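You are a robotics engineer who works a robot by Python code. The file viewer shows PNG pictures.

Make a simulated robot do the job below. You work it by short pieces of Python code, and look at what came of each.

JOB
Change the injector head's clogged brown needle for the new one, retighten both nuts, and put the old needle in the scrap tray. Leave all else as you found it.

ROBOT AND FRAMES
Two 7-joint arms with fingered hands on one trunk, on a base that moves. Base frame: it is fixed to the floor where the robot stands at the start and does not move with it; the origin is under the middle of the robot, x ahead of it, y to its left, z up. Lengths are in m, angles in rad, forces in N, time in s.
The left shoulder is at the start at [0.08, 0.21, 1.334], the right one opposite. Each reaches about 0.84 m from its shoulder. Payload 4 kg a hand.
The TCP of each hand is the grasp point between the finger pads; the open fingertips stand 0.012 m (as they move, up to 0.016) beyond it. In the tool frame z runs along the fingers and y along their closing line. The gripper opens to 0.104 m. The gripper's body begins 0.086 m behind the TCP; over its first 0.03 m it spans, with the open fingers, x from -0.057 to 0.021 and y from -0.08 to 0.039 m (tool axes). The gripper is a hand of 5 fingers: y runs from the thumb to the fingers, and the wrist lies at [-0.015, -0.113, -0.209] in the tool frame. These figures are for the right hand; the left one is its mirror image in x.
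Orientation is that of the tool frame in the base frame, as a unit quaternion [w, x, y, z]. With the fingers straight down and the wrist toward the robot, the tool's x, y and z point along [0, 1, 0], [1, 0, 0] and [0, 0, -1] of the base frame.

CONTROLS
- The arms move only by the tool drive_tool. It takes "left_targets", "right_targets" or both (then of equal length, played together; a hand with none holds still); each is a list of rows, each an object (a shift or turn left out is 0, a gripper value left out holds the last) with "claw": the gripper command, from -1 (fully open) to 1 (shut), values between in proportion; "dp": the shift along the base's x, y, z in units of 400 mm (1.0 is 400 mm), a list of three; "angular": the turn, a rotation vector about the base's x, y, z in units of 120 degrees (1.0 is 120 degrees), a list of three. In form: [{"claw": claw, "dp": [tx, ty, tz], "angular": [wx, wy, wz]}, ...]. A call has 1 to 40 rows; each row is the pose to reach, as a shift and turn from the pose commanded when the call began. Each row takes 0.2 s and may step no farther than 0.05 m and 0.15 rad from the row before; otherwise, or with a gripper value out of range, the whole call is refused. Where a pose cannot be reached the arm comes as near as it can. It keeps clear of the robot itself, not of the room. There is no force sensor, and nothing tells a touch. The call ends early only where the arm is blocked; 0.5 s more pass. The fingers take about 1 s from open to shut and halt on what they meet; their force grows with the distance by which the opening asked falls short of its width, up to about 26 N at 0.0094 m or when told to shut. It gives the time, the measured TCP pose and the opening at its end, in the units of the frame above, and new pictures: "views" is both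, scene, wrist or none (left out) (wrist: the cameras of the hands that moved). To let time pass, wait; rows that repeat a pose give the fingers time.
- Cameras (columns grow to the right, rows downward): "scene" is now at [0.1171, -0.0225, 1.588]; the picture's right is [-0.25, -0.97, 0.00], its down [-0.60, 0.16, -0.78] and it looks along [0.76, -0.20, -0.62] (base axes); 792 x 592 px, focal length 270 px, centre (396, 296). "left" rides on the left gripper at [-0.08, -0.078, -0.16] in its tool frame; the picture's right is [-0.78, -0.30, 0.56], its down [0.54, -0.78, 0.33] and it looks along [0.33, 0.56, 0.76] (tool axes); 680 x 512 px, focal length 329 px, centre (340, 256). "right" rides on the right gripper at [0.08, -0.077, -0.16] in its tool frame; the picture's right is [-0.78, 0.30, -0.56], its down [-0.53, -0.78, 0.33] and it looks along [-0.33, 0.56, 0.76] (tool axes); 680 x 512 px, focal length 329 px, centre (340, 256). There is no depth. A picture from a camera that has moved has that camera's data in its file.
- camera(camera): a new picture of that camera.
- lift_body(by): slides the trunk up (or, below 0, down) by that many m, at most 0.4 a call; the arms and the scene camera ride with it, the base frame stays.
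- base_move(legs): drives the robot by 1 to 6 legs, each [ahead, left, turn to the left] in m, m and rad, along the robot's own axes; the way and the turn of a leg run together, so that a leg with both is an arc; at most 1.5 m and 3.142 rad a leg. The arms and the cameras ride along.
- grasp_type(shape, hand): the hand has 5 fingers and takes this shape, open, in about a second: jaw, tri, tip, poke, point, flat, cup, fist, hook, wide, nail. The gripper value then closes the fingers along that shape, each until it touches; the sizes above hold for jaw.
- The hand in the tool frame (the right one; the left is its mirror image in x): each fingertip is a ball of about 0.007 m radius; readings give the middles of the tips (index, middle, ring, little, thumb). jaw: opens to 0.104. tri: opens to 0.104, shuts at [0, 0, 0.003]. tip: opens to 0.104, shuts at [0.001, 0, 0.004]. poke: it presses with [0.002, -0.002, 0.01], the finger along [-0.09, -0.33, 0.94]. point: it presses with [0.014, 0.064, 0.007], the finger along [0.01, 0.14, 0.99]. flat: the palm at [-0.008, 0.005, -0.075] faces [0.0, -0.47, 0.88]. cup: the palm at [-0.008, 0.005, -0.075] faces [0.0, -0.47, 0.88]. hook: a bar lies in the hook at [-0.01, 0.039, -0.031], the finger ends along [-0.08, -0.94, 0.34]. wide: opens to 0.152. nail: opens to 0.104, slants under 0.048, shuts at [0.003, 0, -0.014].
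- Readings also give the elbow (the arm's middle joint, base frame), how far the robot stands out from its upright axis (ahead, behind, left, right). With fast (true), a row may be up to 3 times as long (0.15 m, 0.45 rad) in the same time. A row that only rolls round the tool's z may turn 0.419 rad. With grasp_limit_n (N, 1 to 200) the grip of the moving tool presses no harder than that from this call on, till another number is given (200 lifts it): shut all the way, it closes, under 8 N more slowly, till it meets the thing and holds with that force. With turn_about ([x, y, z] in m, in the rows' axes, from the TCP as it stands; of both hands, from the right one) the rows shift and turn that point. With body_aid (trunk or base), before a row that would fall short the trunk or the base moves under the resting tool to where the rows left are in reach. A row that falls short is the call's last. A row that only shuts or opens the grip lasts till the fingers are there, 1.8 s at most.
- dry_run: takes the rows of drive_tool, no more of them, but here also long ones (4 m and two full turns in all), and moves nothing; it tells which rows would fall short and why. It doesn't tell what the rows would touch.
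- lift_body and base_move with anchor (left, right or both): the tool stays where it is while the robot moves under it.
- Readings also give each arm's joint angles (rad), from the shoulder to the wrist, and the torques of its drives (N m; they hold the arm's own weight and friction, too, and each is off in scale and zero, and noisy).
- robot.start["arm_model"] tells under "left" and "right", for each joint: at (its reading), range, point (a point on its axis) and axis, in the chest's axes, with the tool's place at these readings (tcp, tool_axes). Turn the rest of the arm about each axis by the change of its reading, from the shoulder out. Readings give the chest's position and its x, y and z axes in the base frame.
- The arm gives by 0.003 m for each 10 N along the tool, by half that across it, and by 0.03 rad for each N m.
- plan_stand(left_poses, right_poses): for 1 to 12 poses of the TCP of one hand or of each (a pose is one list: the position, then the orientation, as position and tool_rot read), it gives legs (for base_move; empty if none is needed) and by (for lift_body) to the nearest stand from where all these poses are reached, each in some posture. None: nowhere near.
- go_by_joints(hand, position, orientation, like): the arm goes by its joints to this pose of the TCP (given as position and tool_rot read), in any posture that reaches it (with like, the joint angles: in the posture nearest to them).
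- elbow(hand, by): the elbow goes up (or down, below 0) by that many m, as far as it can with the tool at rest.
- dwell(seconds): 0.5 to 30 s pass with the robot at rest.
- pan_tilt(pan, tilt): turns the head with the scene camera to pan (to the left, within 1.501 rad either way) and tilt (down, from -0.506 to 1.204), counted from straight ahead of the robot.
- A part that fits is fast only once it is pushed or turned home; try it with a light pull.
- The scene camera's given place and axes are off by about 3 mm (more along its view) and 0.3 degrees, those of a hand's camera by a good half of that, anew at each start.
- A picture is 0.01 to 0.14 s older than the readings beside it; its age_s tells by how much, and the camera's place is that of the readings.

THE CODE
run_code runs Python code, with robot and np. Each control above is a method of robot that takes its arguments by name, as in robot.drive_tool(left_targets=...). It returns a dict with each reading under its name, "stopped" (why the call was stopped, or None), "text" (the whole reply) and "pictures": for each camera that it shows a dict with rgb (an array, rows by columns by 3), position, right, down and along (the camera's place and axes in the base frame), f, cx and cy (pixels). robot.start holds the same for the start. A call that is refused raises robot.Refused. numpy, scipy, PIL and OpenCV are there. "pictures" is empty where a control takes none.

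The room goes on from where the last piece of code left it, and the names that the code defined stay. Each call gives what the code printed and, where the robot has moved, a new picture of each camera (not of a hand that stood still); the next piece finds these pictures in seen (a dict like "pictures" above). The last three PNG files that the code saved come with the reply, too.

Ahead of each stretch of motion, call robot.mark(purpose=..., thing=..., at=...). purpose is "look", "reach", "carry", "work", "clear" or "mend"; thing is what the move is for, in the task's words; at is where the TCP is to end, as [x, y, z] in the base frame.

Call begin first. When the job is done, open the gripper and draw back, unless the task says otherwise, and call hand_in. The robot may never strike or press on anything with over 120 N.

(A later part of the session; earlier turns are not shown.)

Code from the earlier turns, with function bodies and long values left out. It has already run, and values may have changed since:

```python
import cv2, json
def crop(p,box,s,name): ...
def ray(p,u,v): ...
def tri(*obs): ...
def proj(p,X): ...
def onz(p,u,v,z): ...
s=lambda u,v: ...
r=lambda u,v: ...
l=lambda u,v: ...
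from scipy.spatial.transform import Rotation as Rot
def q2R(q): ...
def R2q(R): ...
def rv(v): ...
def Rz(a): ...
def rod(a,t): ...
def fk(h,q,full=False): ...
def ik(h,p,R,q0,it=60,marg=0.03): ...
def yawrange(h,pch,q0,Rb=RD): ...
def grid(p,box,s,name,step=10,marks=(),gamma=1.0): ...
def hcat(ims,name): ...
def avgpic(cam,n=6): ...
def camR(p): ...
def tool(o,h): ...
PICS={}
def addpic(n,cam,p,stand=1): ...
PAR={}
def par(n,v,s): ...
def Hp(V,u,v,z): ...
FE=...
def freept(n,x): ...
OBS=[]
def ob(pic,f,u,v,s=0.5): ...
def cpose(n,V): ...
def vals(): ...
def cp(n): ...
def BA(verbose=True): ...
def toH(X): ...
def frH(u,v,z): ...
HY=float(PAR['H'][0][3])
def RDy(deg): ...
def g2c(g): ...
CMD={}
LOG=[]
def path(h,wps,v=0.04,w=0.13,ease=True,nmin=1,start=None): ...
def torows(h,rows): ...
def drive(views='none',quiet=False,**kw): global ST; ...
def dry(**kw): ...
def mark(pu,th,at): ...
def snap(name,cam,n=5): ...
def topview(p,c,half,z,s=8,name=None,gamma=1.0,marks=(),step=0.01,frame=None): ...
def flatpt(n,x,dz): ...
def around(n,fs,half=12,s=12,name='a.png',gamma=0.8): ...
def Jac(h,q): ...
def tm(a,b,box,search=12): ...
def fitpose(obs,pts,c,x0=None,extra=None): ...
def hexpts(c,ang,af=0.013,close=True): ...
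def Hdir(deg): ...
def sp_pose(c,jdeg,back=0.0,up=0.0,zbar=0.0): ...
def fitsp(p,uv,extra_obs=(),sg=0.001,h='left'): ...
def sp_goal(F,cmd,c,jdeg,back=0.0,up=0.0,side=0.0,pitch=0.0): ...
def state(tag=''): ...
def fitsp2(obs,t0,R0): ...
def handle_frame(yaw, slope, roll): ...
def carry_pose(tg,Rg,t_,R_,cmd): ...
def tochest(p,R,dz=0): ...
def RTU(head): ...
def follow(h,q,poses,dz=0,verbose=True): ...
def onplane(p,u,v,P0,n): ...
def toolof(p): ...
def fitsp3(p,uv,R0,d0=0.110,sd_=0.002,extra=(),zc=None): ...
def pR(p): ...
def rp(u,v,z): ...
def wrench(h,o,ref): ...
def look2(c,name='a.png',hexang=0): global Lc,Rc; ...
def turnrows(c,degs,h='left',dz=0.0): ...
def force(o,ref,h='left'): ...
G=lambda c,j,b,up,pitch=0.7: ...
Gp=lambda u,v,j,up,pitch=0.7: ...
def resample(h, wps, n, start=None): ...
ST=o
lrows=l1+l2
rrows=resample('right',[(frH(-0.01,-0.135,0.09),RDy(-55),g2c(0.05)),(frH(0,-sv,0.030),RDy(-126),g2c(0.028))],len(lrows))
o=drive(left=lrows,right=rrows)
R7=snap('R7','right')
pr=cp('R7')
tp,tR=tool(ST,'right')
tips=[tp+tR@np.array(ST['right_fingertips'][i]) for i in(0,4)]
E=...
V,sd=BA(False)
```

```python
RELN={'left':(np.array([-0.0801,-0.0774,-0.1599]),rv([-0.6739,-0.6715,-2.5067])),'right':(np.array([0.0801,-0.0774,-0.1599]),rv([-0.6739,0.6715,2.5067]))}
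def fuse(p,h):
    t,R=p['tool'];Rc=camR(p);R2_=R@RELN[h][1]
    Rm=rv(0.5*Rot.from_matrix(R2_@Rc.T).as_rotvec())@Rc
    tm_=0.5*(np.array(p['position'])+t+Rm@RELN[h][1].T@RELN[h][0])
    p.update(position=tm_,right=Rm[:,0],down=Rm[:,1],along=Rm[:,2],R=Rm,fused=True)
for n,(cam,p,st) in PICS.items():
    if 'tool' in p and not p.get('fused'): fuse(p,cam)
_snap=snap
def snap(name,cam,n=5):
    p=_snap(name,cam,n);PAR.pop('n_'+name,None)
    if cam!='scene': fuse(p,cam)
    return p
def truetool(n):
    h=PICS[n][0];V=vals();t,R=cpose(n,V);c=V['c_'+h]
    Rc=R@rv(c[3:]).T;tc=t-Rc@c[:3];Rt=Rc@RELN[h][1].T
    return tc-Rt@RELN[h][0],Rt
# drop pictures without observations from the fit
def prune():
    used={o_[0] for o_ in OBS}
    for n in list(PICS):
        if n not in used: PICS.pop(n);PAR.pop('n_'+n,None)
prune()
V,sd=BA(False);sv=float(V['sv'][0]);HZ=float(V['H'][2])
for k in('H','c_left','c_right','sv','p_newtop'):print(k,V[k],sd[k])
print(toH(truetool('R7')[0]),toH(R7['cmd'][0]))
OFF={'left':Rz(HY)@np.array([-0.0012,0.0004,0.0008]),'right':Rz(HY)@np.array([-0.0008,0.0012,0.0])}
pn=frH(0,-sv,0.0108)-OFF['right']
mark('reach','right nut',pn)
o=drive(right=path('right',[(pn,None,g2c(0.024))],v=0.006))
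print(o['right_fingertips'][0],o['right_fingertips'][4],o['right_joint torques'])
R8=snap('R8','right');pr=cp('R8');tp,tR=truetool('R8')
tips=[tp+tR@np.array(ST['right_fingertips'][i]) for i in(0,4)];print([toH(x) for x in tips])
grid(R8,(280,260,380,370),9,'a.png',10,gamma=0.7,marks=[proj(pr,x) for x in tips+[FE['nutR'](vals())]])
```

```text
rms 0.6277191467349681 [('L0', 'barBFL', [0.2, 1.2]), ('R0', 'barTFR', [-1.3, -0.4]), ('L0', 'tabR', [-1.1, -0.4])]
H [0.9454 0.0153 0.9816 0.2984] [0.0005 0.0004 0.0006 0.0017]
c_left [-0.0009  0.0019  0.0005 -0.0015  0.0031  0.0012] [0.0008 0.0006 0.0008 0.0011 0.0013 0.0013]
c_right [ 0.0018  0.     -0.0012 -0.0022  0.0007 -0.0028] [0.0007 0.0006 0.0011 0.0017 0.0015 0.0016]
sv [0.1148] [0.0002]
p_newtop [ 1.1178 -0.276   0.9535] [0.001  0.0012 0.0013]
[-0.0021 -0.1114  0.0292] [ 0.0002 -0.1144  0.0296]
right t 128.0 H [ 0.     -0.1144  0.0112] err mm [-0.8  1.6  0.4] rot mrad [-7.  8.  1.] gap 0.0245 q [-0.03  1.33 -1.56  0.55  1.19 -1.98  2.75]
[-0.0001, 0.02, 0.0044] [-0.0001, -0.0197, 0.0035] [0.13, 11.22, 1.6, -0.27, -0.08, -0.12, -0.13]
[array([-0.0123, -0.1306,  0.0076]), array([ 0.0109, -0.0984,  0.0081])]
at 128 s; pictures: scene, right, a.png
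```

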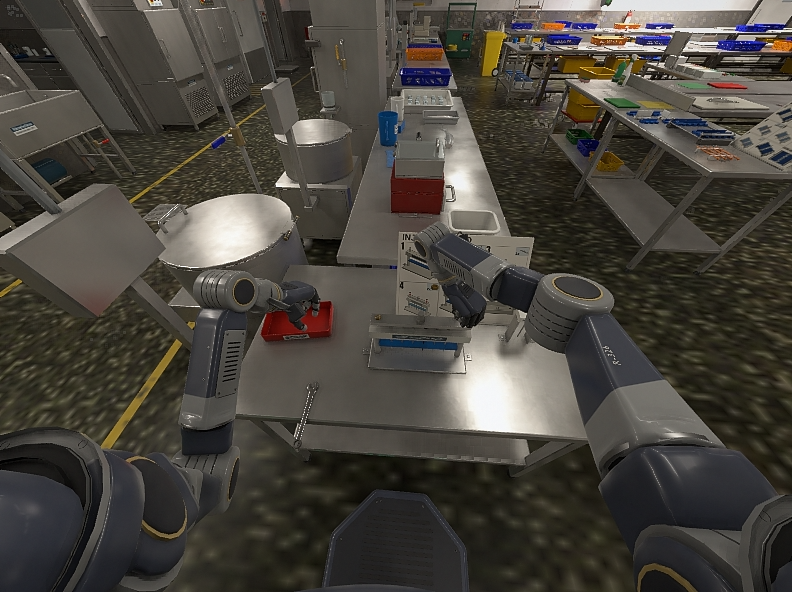

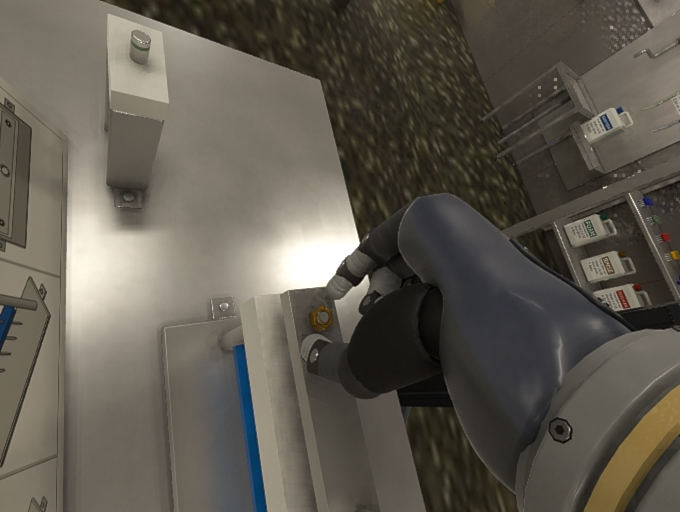

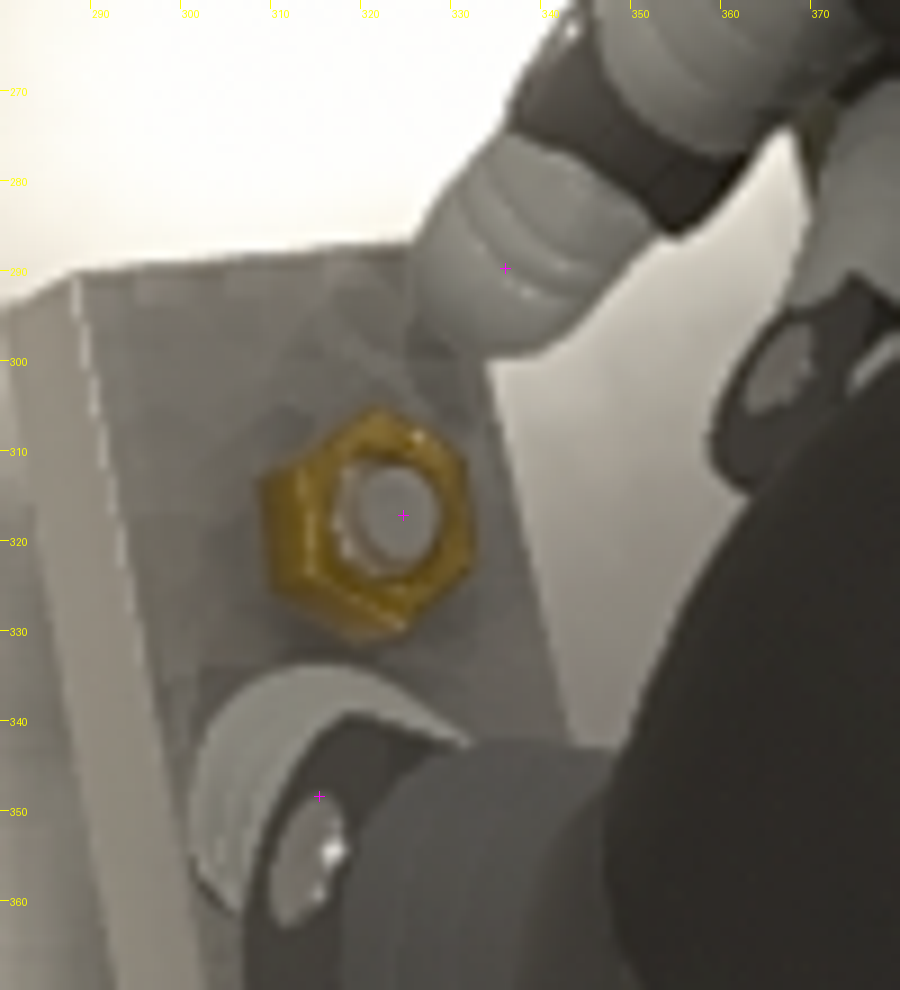

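```python
def rollrows(h,p,y0,y1,claw,dz=0.0,step=21):
    n=int(np.ceil(abs(y1-y0)/step));fr=np.r_[0.6,np.ones(n-1),0.4];fr=np.cumsum(fr)/fr.sum()
    return [(p+[0,0,dz*f],RDy(y0+(y1-y0)*f),claw) for f in fr]
def nutpic(h,c,z=0.0065,s=14,half=0.016,marks=()):
    p=snap('tmp',h,4);q=cp('tmp');PICS.pop('tmp')
    box=(280,275,370,360) if h=='right' else (310,275,400,360)
    return p,grid(p,box,5,None,10,gamma=0.7)
mark('work','right nut',pn)
o=drive(right=[(pn,RDy(-126),1.0)]*2,grasp_limit_n=10)
print(o['right_fingertips'][0],o['right_fingertips'][4],o['right_joint torques'])
pa,ia=nutpic('right',-sv)
o=drive(right=rollrows('right',pn,-126,-6,1.0))
print(o['right_fingertips'][0],o['right_fingertips'][4],o['right_joint torques'])
pb,ib=nutpic('right',-sv)
hcat([ia,ib],'a.png')
```

```text
right t 128.9 H [-0.0006 -0.1155  0.0131] err mm [-1.4  0.5  2.3] rot mrad [-8.  6. -1.] gap 0.0006 q [-0.03  1.33 -1.56  0.55  1.19 -1.98  2.75]
[0.0011, 0.0117, 0.0057] [0.0003, -0.0132, 0.0037] [-0.89, 10.6, 1.86, 0.08, 0.08, 0.27, -0.16]
right t 130.7 H [ 0.0012 -0.1158  0.0158] err mm [0.4 0.2 5. ] rot mrad [-6. -6. -2.] gap 0.0037 q [ 0.6   1.53 -1.99  1.62  0.78 -0.99  1.5 ]
[0.0016, 0.0038, 0.0031] [0.0001, -0.0058, 0.002] [-0.93, 6.87, 2.28, 0.67, 0.28, 0.75, -0.08]
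at 131 s; pictures: scene, right, a.png
```

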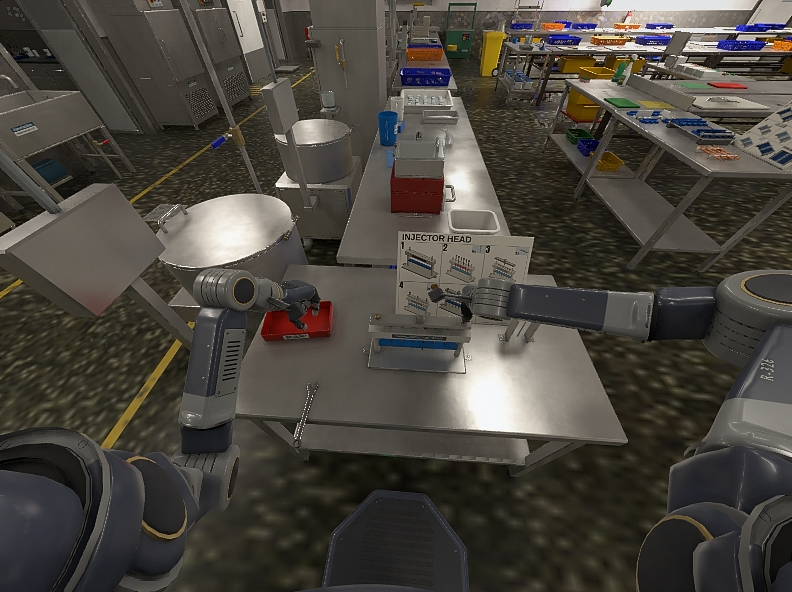

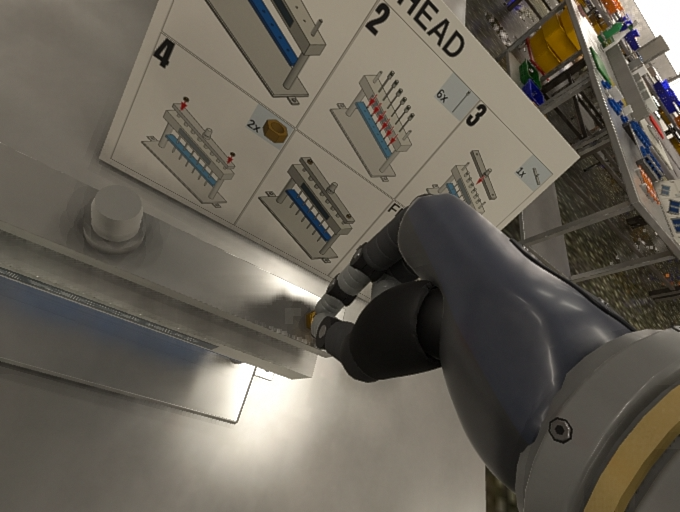

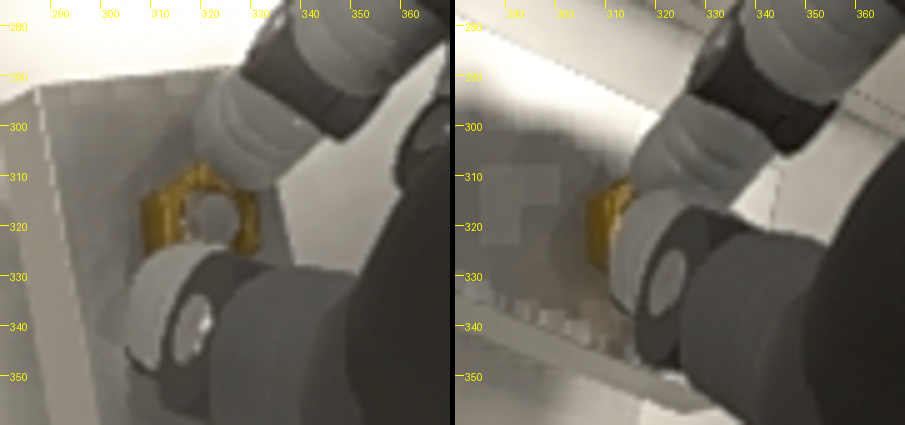

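```python
mark('mend','right nut',frH(0,-sv,-0.006))
o=drive(right=[(pn+[0,0,0.003],RDy(-6),g2c(0.012)),(pn+[0,0,0.004],RDy(-6),g2c(0.03))])
o=robot.grasp_type(shape='nail',hand='right');ST=o;CMD['right'][2]=-1.0
o=drive(right=[(pn+[0,0,0.004],RDy(-6),g2c(0.025))]*2)
print(o['right_fingertips'][0],o['right_fingertips'][4],o['right_joint torques'])
R9=snap('R9','right')
hcat([grid(R9,(270,255,390,375),5,None,10,gamma=0.7),topview(cp('R9'),(0,-sv),(0.014,0.014),0.0068,21,None,0.7,step=0.005,marks=[hexpts((0,-sv),24)])],'a.png')
```

```text
right t 131.6 H [-0.0017 -0.115   0.0153] err mm [-2.5  1.   0.5] rot mrad [-4.  2. -2.] gap 0.0308 q [ 0.6   1.53 -1.99  1.63  0.78 -1.    1.51]
right t 135.2 H [-0.0012 -0.1138  0.0151] err mm [-2.   2.2  0.3] rot mrad [-4.  2. -2.] gap 0.0254 q [ 0.6   1.53 -1.99  1.63  0.78 -1.    1.51]
[0.0028, 0.0185, -0.0132] [0.0021, -0.0198, -0.015] [-0.1, 9.63, 4.33, -0.2, -0.48, 0.3, -0.05]
at 135 s; pictures: scene, right, a.png
```

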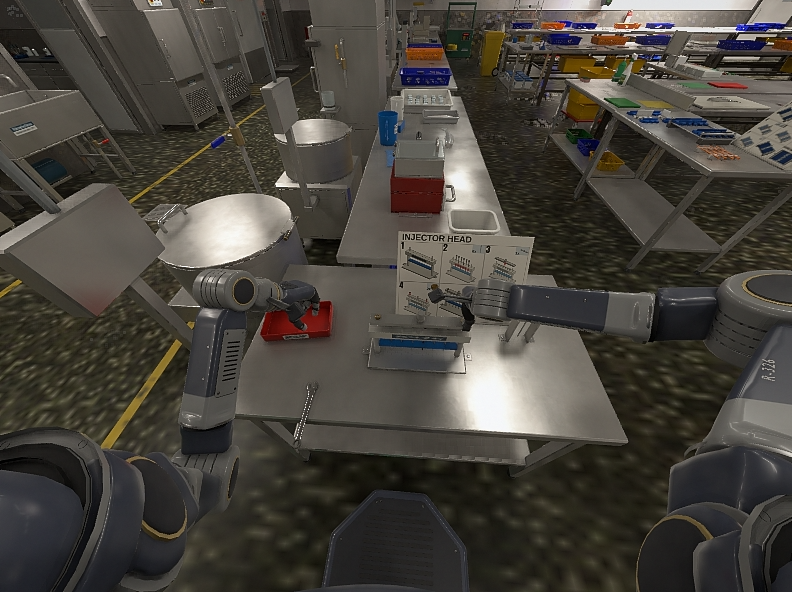

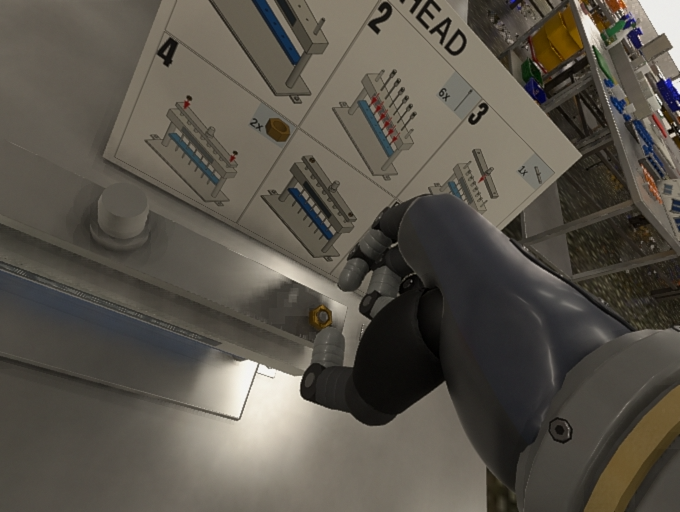

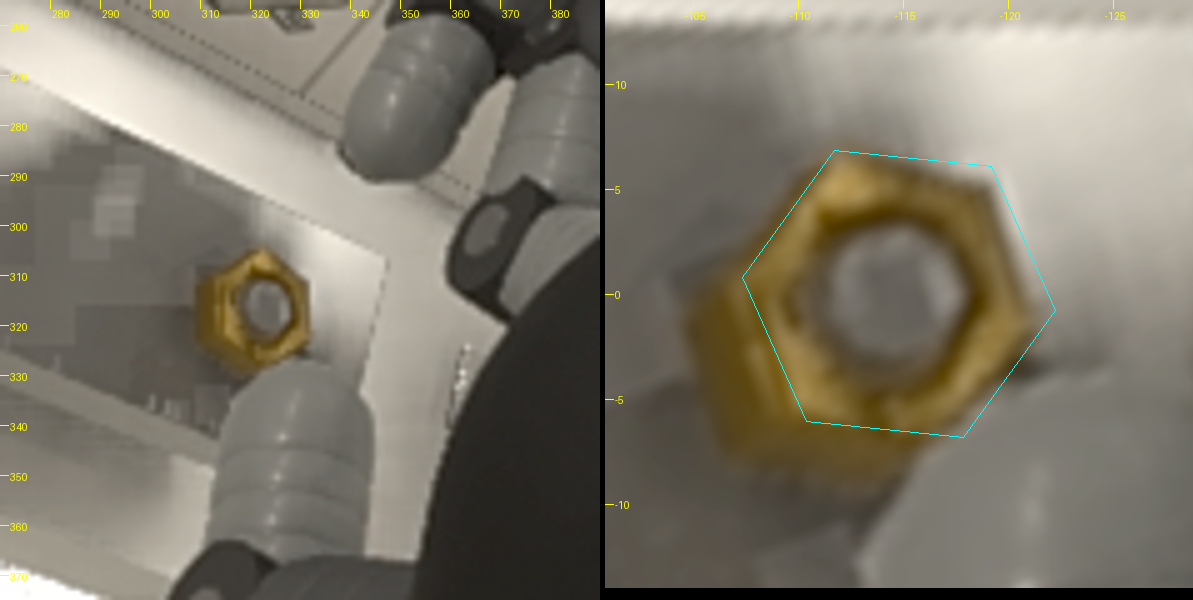

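```python
TM={'right':np.array([0.0025,-0.0007,0]),'left':np.array([-0.0025,-0.0010,0])}
OFF['right']=Rz(HY)@np.array([-0.0012,0.0013,0.0003])
def npose(h,c,yaw,z,u=0.0):
    R=RDy(yaw);return frH(u,c,z)-R@TM[h]-OFF[h],R
def nroll(h,c,y0,y1,z0,z1,claw,step=21):
    n=int(np.ceil(abs(y1-y0)/step));fr=np.r_[0.6,np.ones(n-1),0.4];fr=np.cumsum(fr)/fr.sum()
    return [(*npose(h,c,y0+(y1-y0)*f,z0+(z1-z0)*f),claw) for f in fr]
ZN=-0.0066
P_,R_=npose('right',-sv,-9,ZN)
mark('reach','right nut',P_)
o=drive(right=path('right',[(P_,R_,None)],v=0.006))
print(o['right_fingertips'][0],o['right_fingertips'][4],o['right_joint torques'])
pa,ia=nutpic('right',-sv)
mark('work','right nut',P_)
o=drive(right=[(P_,R_,1.0)]*2,grasp_limit_n=5)
print(o['right_fingertips'][0],o['right_fingertips'][4],o['right_joint torques'])
pb,ib=nutpic('right',-sv)
hcat([ia,ib],'a.png')
rows=nroll('right',-sv,-9,81,ZN,ZN,1.0)
try: dry(right=rows)
except robot.Refused as e: print(e)
```

```text
right t 136.5 H [ 0.0001 -0.118  -0.0078] err mm [-1.4  0.7 -0.9] rot mrad [-1. -3.  0.] gap 0.0255 q [ 0.59  1.46 -2.01  1.6   0.71 -1.01  1.56]
[0.0021, 0.0185, -0.0141] [0.0021, -0.0198, -0.015] [0.14, 9.36, 4.65, 0.35, -0.46, 0.29, -0.05]
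right t 138.2 H [ 0.0003 -0.1181 -0.0076] err mm [-1.2  0.6 -0.7] rot mrad [ 1. -2.  0.] gap 0.0097 q [ 0.59  1.46 -2.01  1.6   0.71 -1.01  1.56]
[0.0033, 0.0113, -0.0141] [0.0036, -0.0128, -0.0151] [-0.39, 9.22, 4.18, 0.34, -0.31, 0.29, -0.07]
every row is in reach
right fingertips at the last pose, as now bent (base frame): [[0.977, -0.083, 0.989], [0.99, -0.096, 1.027], [1.007, -0.097, 1.035], [1.018, -0.096, 1.041], [0.98, -0.106, 0.99]]
at 138 s; pictures: scene, right, a.png
```

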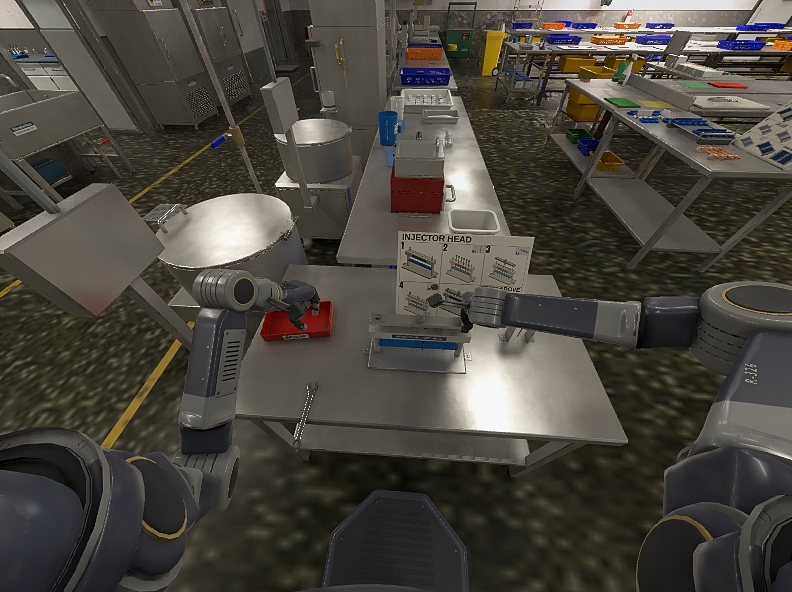

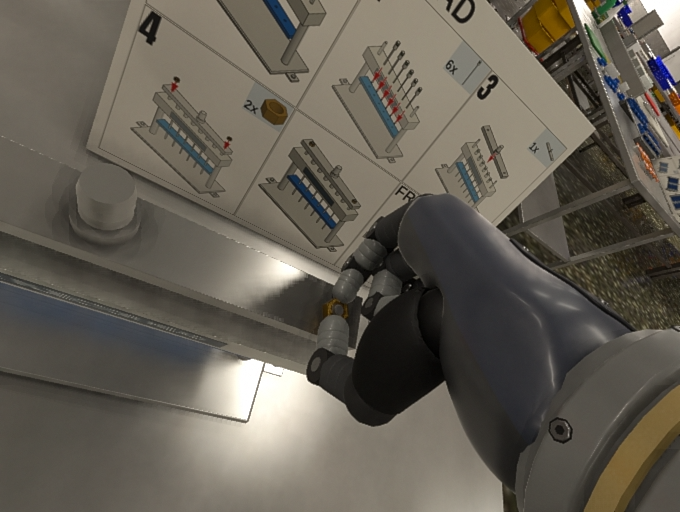

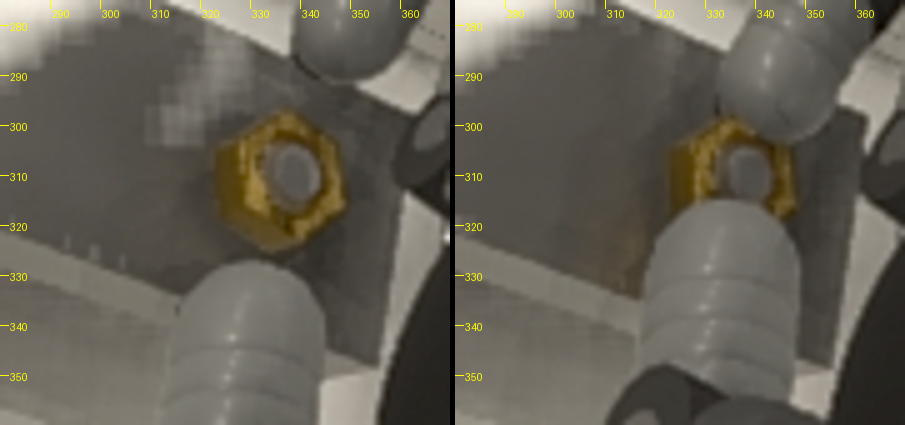

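```python
TM['right']=np.array([0.003,-0.0007,0])
rows=nroll('right',-sv,-9,81,ZN,ZN+0.0003,1.0)
o=drive(right=rows)
print(o['right_fingertips'][0],o['right_fingertips'][4],o['right_joint torques'])
pc,ic=nutpic('right',-sv)
hcat([ib,ic],'a.png')
```

```text
right t 140.4 H [ 0.0023 -0.1155 -0.0051] err mm [-2.   0.4  1.5] rot mrad [ 8. -2.  2.] gap 0.0096 q [ 0.66  1.28 -1.68  1.07  1.99 -1.03 -1.23]
[0.0033, 0.0113, -0.0141] [0.0017, -0.0125, -0.0148] [-0.12, 9.69, 3.7, 0.75, 0.47, -0.12, -0.05]
at 140 s; pictures: scene, right, a.png
```

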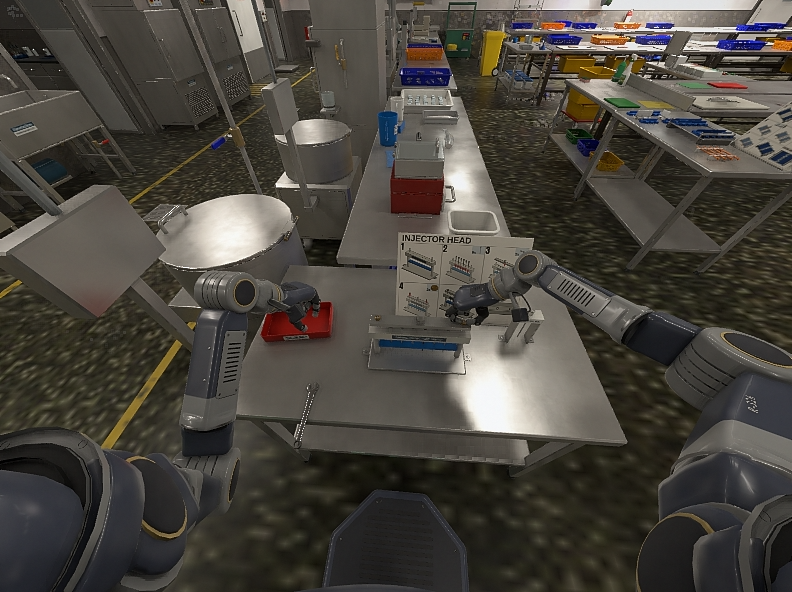

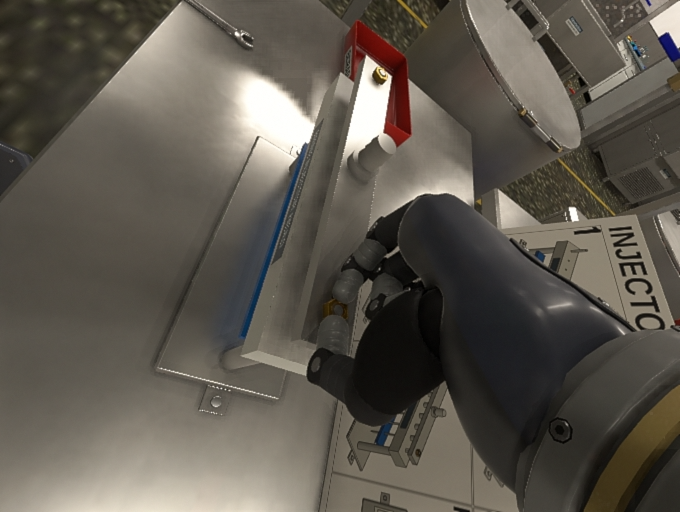

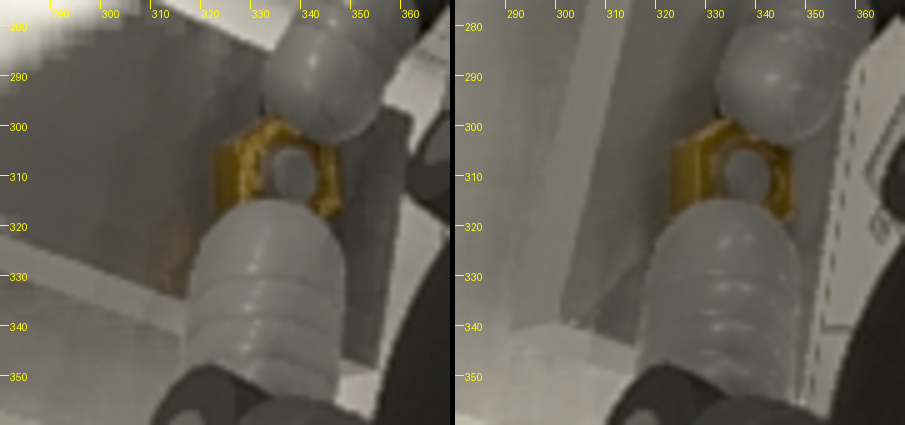

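```python
GO=g2c(0.024)
def stroke_back(h,c,y1,y0,z):
    P_,R_=npose(h,c,y1,z)
    o=drive(**{h:[(P_,R_,GO)]},quiet=True)
    return drive(**{h:nroll(h,c,y1,y0,z,z,GO,step=23)})
def stroke(h,c,y0,y1,z0,z1,lim=5):
    P_,R_=npose(h,c,y0,z0)
    o=drive(**{h:[(P_,R_,1.0)]},grasp_limit_n=lim,quiet=True)
    print('  shut: gap',o[h+'_finger_gap'],'tips',o[h+'_fingertips'][0],o[h+'_fingertips'][4],'t',o['time'])
    o=drive(**{h:nroll(h,c,y0,y1,z0,z1,1.0)})
    print('  end tips',o[h+'_fingertips'][0],o[h+'_fingertips'][4],o[h+'_joint torques'])
    return o
o=drive(right=nroll('right',-sv,81,111,ZN+0.0003,ZN+0.0004,1.0))
o=stroke_back('right',-sv,111,-129,ZN+0.0004)
N1=snap('N1','right');i1=grid(N1,(310,285,365,335),9,None,5,gamma=0.7)
o=stroke('right',-sv,-129,111,ZN+0.0004,ZN+0.0012)
pc,ic=nutpic('right',-sv)
i0=grid(pa,(310,285,365,335),9,None,5,gamma=0.7)
hcat([i0,i1,ic],'a.png')
```

```text
right t 141.4 H [ 0.0024 -0.1122 -0.005 ] err mm [-1.4  2.2  1.5] rot mrad [6. 4. 2.] gap 0.0095 q [ 0.42  1.3  -1.61  0.7   2.08 -1.43 -1.78]
right t 146.4 H [-0.003  -0.1135 -0.0058] err mm [-1.4  1.3  0.7] rot mrad [-2.  5.  3.] gap 0.0238 q [-0.06  1.26 -1.43  0.49  1.08 -1.98  2.77]
  shut: gap 0.0091 tips [0.0042, 0.0117, -0.013] [0.0032, -0.0127, -0.0153] t 147.9
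right t 151.4 H [ 0.0005 -0.1138 -0.0037] err mm [-3.2  0.6  2. ] rot mrad [ 6.  2. -2.] gap 0.0077 q [ 0.43  1.29 -1.58  0.71  2.04 -1.44 -1.76]
  end tips [0.0037, 0.0101, -0.0133] [0.0026, -0.0141, -0.0152] [0.01, 11.63, 2.95, 0.71, 0.62, -0.07, -0.01]
at 151 s; pictures: scene, right, a.png
```

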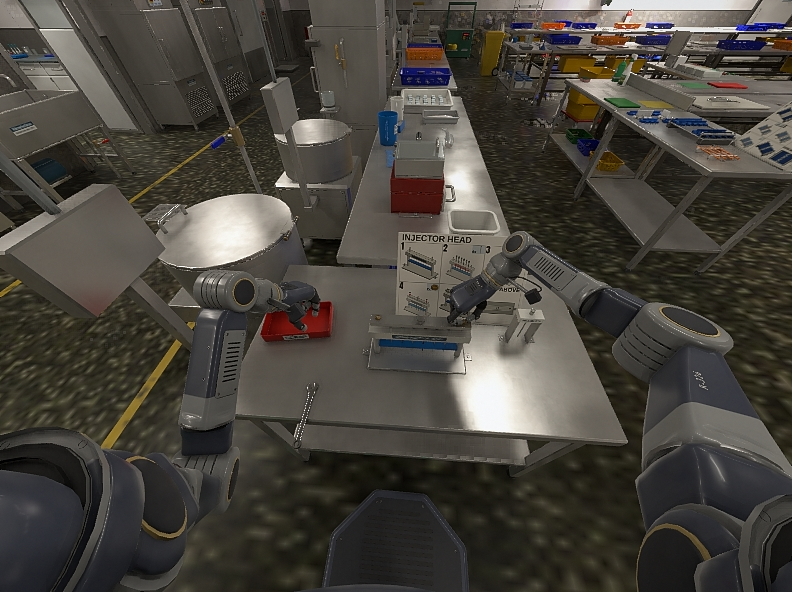

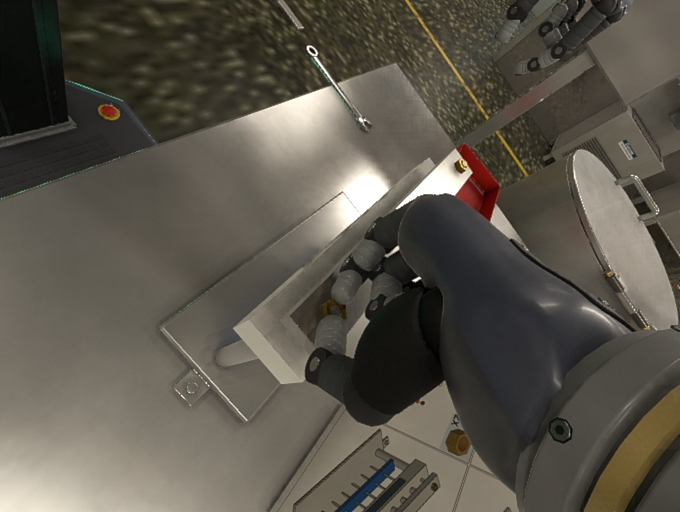

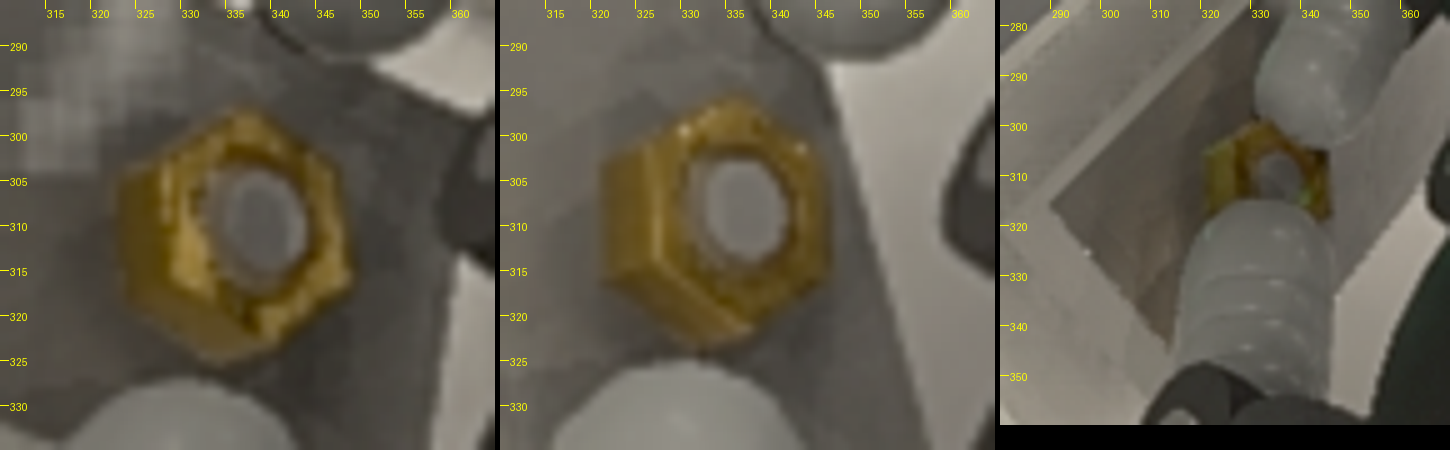

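```python
o=stroke_back('right',-sv,111,-129,ZN+0.0008)
N2=snap('N2','right')
def brass(p,box=(310,285,365,335)):
    a=p['rgb'][box[1]:box[3],box[0]:box[2]].astype(float)
    m=np.clip(((a[...,0]-a[...,2])/(a[...,0]+a[...,2]+1)-0.12)/0.25,0,1)
    yy,xx=np.mgrid[box[1]:box[3],box[0]:box[2]]+0.5
    filled=cv2.morphologyEx((m>0.5).astype(np.uint8),cv2.MORPH_CLOSE,np.ones((19,19),np.uint8))
    hull=cv2.convexHull(cv2.findNonZero((m>0.5).astype(np.uint8)));F_=np.zeros_like(filled);cv2.fillConvexPoly(F_,hull,1)
    inner=cv2.erode(F_,np.ones((5,5),np.uint8));w=np.where(inner>0,1,m*cv2.dilate(F_,np.ones((3,3),np.uint8)));hole=(1-m)*inner
    return np.array([(w*xx).sum(),(w*yy).sum()])/w.sum(),np.array([(hole*xx).sum(),(hole*yy).sum()])/max(hole.sum(),1),hole.sum()
print(brass(N1),brass(N2))
print('nut shift',tm(N1,N2,(318,294,350,326),6),'bar corner shift',tm(N1,N2,(292,282,312,300),6))
pr=cp('N2');print('px per mm up',proj(pr,frH(0,-sv,0.0075))-proj(pr,frH(0,-sv,0.0065)))
hcat([grid(N1,(285,275,365,335),8,None,5,gamma=0.7),grid(N2,(285,275,365,335),8,None,5,gamma=0.7)],'a.png')
```

```text
right t 156.4 H [-0.0031 -0.112  -0.0052] err mm [-1.5  2.8  0.9] rot mrad [-3.  6. -1.] gap 0.0249 q [-0.06  1.25 -1.34  0.48  0.99 -2.    2.76]
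(array([334.0323, 309.9207]), array([336.5735, 308.3334]), np.float64(93.29369760774581)) (array([334.4438, 310.3776]), array([336.4754, 308.9519]), np.float64(87.13073541911167))
nut shift (array([-0.08,  0.76]), 0.91) bar corner shift (array([-0.73,  0.74]), 0.91)
px per mm up [ 1.0034 -0.3872]
at 156 s; pictures: scene, right, a.png
```

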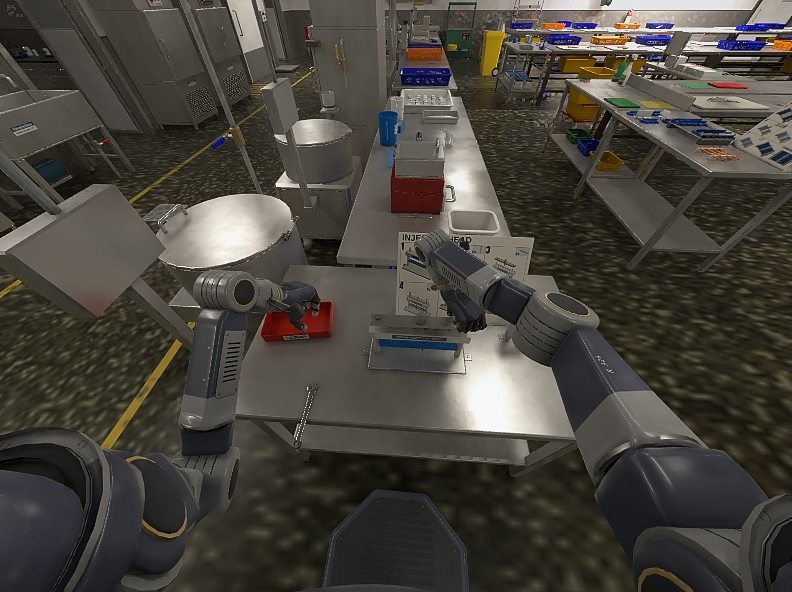

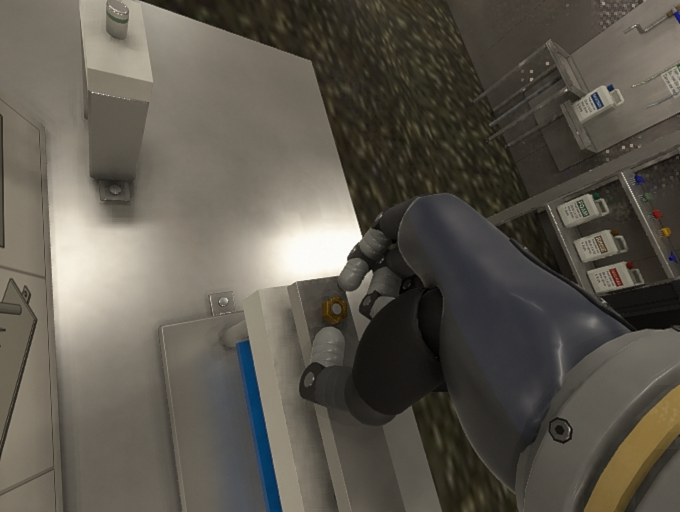

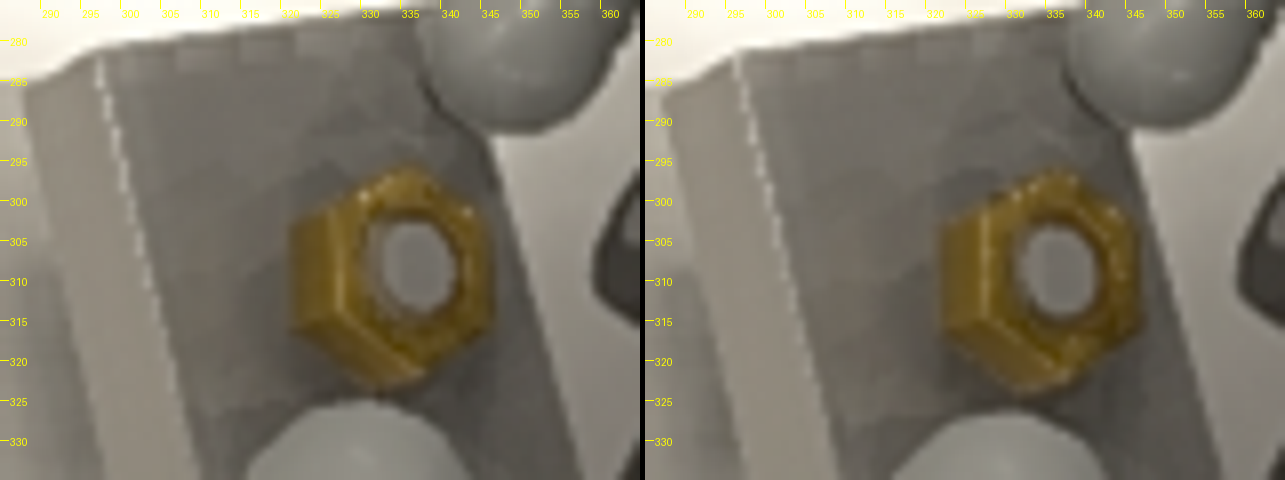

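```python
ims=[]
for k in range(3):
    o=stroke('right',-sv,-129,111,ZN+0.0006,ZN+0.0012)
    o=stroke_back('right',-sv,111,-129,ZN+0.0008)
    Nn=snap('Nn','right');print(brass(Nn));ims.append(grid(Nn,(305,285,360,335),8,None,5,gamma=0.7))
hcat(ims,'a.png')
```

```text
shut: gap 0.009 tips [0.0028, 0.0107, -0.0133] [0.0029, -0.0144, -0.0148] t 157.7
right t 161.2 H [ 0.0011 -0.1141 -0.0056] err mm [-2.6  0.2  0.1] rot mrad [8. 6. 0.] gap 0.0079 q [ 0.42  1.28 -1.57  0.7   2.04 -1.45 -1.77]
  end tips [0.0037, 0.0095, -0.0126] [0.0024, -0.0129, -0.0151] [-0.24, 11.88, 2.55, 0.02, 0.4, -0.05, -0.02]
right t 166.1 H [-0.0027 -0.1129 -0.0057] err mm [-1.1  1.8  0.4] rot mrad [-4.  5.  1.] gap 0.0244 q [-0.07  1.24 -1.33  0.48  0.97 -2.    2.75]
(array([336.9126, 309.5591]), array([338.5083, 308.6052]), np.float64(77.99744672407262))
  shut: gap 0.0093 tips [0.0045, 0.011, -0.0132] [0.0033, -0.0132, -0.0152] t 167.4
right t 170.9 H [ 0.0023 -0.1126 -0.0062] err mm [-1.4  1.8 -0.5] rot mrad [6. 4. 0.] gap 0.0081 q [ 0.42  1.28 -1.56  0.7   2.03 -1.45 -1.77]
  end tips [0.0023, 0.0111, -0.013] [0.0032, -0.0129, -0.0143] [-0.14, 12.81, 3.14, 0.49, 0.46, 0.17, -0.05]
right t 176.0 H [-0.0022 -0.113  -0.0059] err mm [-0.6  1.8  0.2] rot mrad [-4.  5. -1.] gap 0.0251 q [-0.06  1.27 -1.46  0.48  1.1  -1.97  2.77]
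(array([337.4397, 308.8408]), array([338.2559, 307.8952]), np.float64(74.22849199320653))
  shut: gap 0.0095 tips [0.0034, 0.0109, -0.0139] [0.0027, -0.0133, -0.0154] t 177.7
right t 181.3 H [ 0.0022 -0.1137 -0.005 ] err mm [-1.5  0.7  0.7] rot mrad [10. -2.  2.] gap 0.0094 q [ 0.43  1.3  -1.6   0.71  2.07 -1.43 -1.78]
  end tips [0.0034, 0.0109, -0.0139] [0.0019, -0.0129, -0.0149] [-0.03, 11.7, 3.29, 0.72, 0.58, -0.07, -0.02]
right t 186.2 H [-0.0018 -0.1133 -0.0053] err mm [-0.3  1.5  0.8] rot mrad [-1.  7. -7.] gap 0.0242 q [-0.07  1.26 -1.4   0.48  1.05 -1.98  2.76]
(array([337.8845, 308.268 ]), array([338.5006, 307.5293]), np.float64(55.73080678242508))
at 186 s; pictures: scene, a.png
```

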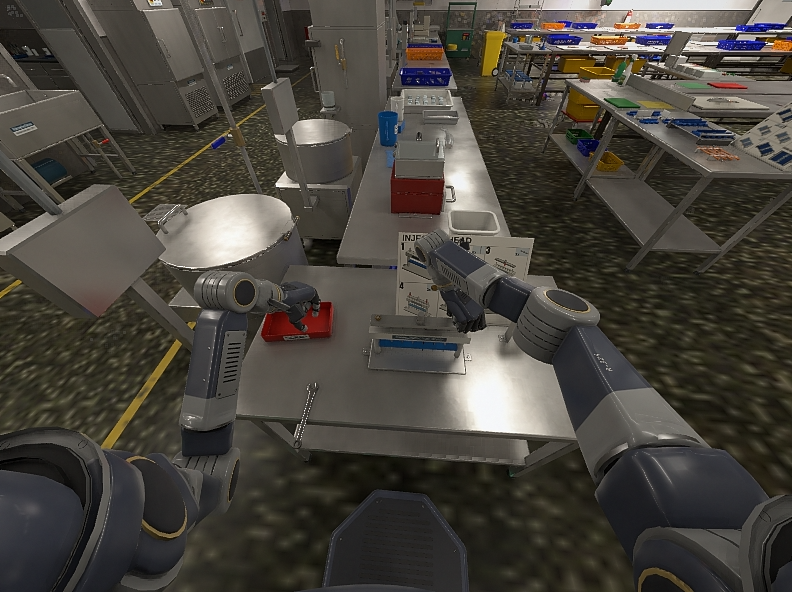

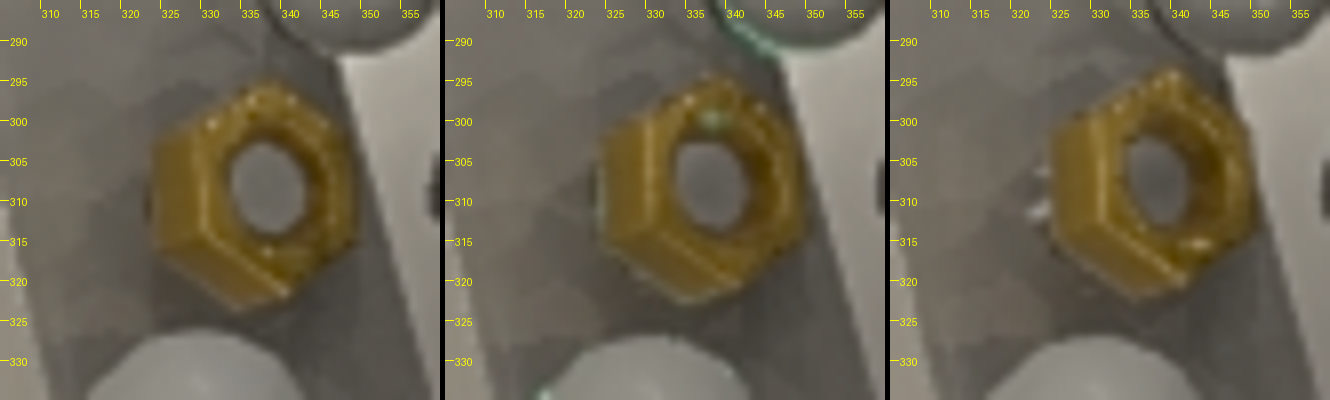

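```python
ref111=pc
o=stroke('right',-sv,-129,111,ZN+0.0012,ZN+0.0022)
E1=snap('E1','right')
o=drive(right=[(*npose('right',-sv,111,ZN+0.0045),1.0)]);print(o['right_fingertips'][0],o['right_fingertips'][4],o['right_joint torques'])
E2=snap('E2','right')
hcat([grid(p,(280,280,360,340),5.5,None,10,gamma=0.6) for p in(ref111,E1,E2)],'a.png')
```

```text
shut: gap 0.0089 tips [0.0035, 0.0104, -0.0135] [0.0035, -0.014, -0.0153] t 187.7
right t 191.4 H [ 0.0026 -0.1124 -0.0035] err mm [-1.1  2.   1.2] rot mrad [ 6.  6. -2.] gap 0.0074 q [ 0.42  1.27 -1.55  0.7   2.02 -1.45 -1.76]
  end tips [0.0035, 0.0104, -0.0135] [0.002, -0.0133, -0.0157] [-0.21, 12.58, 3.41, 0.38, 0.55, 0.17, 0.01]
right t 192.1 H [ 0.0021 -0.1125 -0.0025] err mm [-1.7  1.9 -0.1] rot mrad [ 4.  4. -4.] gap 0.0074 q [ 0.42  1.28 -1.55  0.7   2.01 -1.45 -1.76]
[0.0035, 0.0104, -0.0135] [0.002, -0.0133, -0.0157] [0.13, 12.39, 3.88, 0.34, 0.64, -0.05, -0.1]
at 192 s; pictures: scene, right, a.png
```

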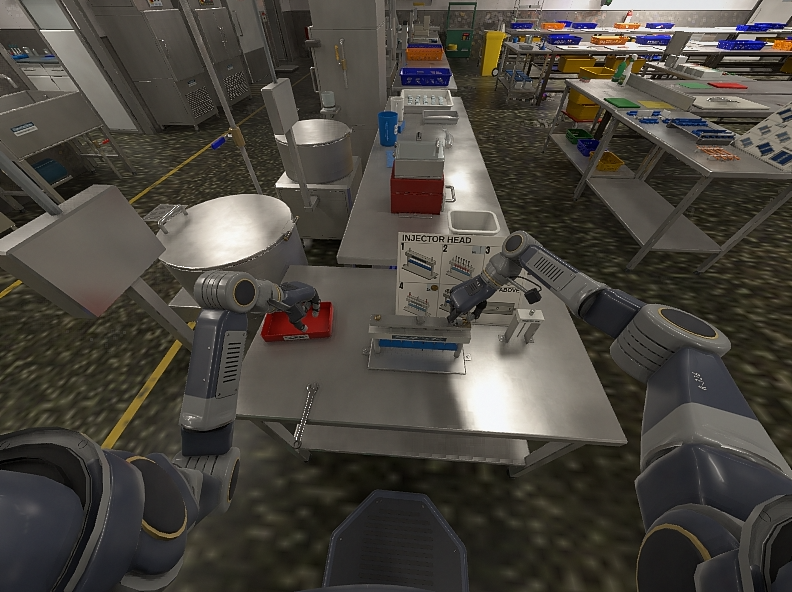

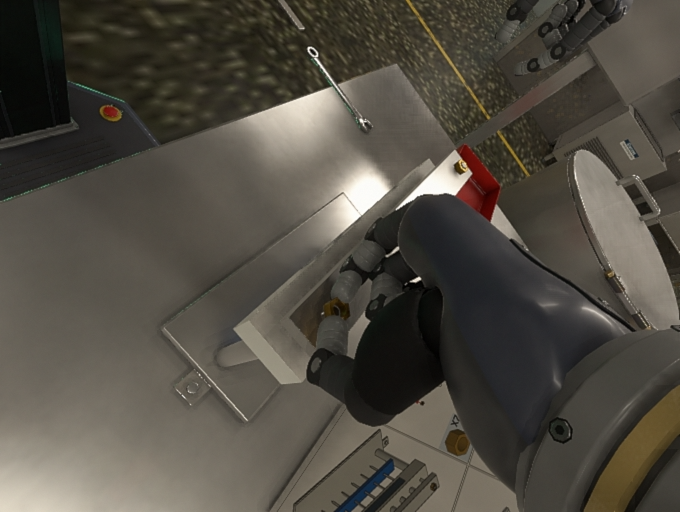

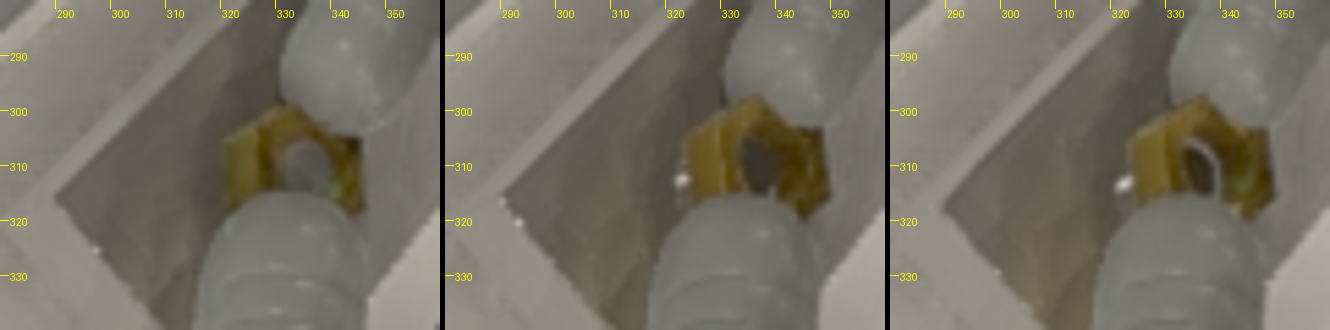

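```python
print('nut',tm(E1,E2,(322,298,350,314),6),'bar',tm(E1,E2,(286,305,306,328),6))
o=drive(right=[(*npose('right',-sv,111,ZN+z),1.0) for z in(0.006,0.008)]);print(o['right_fingertips'][0],o['right_fingertips'][4],o['right_joint torques'])
E3=snap('E3','right')
print('nut',tm(E1,E3,(326,298,350,314),6),'bar',tm(E1,E3,(286,305,306,328),8))
hcat([grid(p,(280,280,360,340),5.5,None,10,gamma=0.6) for p in(E1,E2,E3)],'a.png')
```

```text
nut (array([-0.01,  0.3 ]), 0.89) bar (array([-1.  ,  1.22]), 0.97)
right t 192.8 H [ 0.0035 -0.1134  0.0001] err mm [-0.3  1.  -1. ] rot mrad [ 4.  2. -4.] gap 0.0073 q [ 0.43  1.28 -1.54  0.71  2.01 -1.46 -1.75]
[0.0035, 0.0104, -0.0135] [0.002, -0.0133, -0.0157] [-0.68, 12.15, 3.46, 0.52, 0.72, 0.01, -0.03]
nut (array([-0.03, -0.34]), 0.8) bar (array([-4.04,  1.05]), 0.97)
at 193 s; pictures: scene, right, a.png
```

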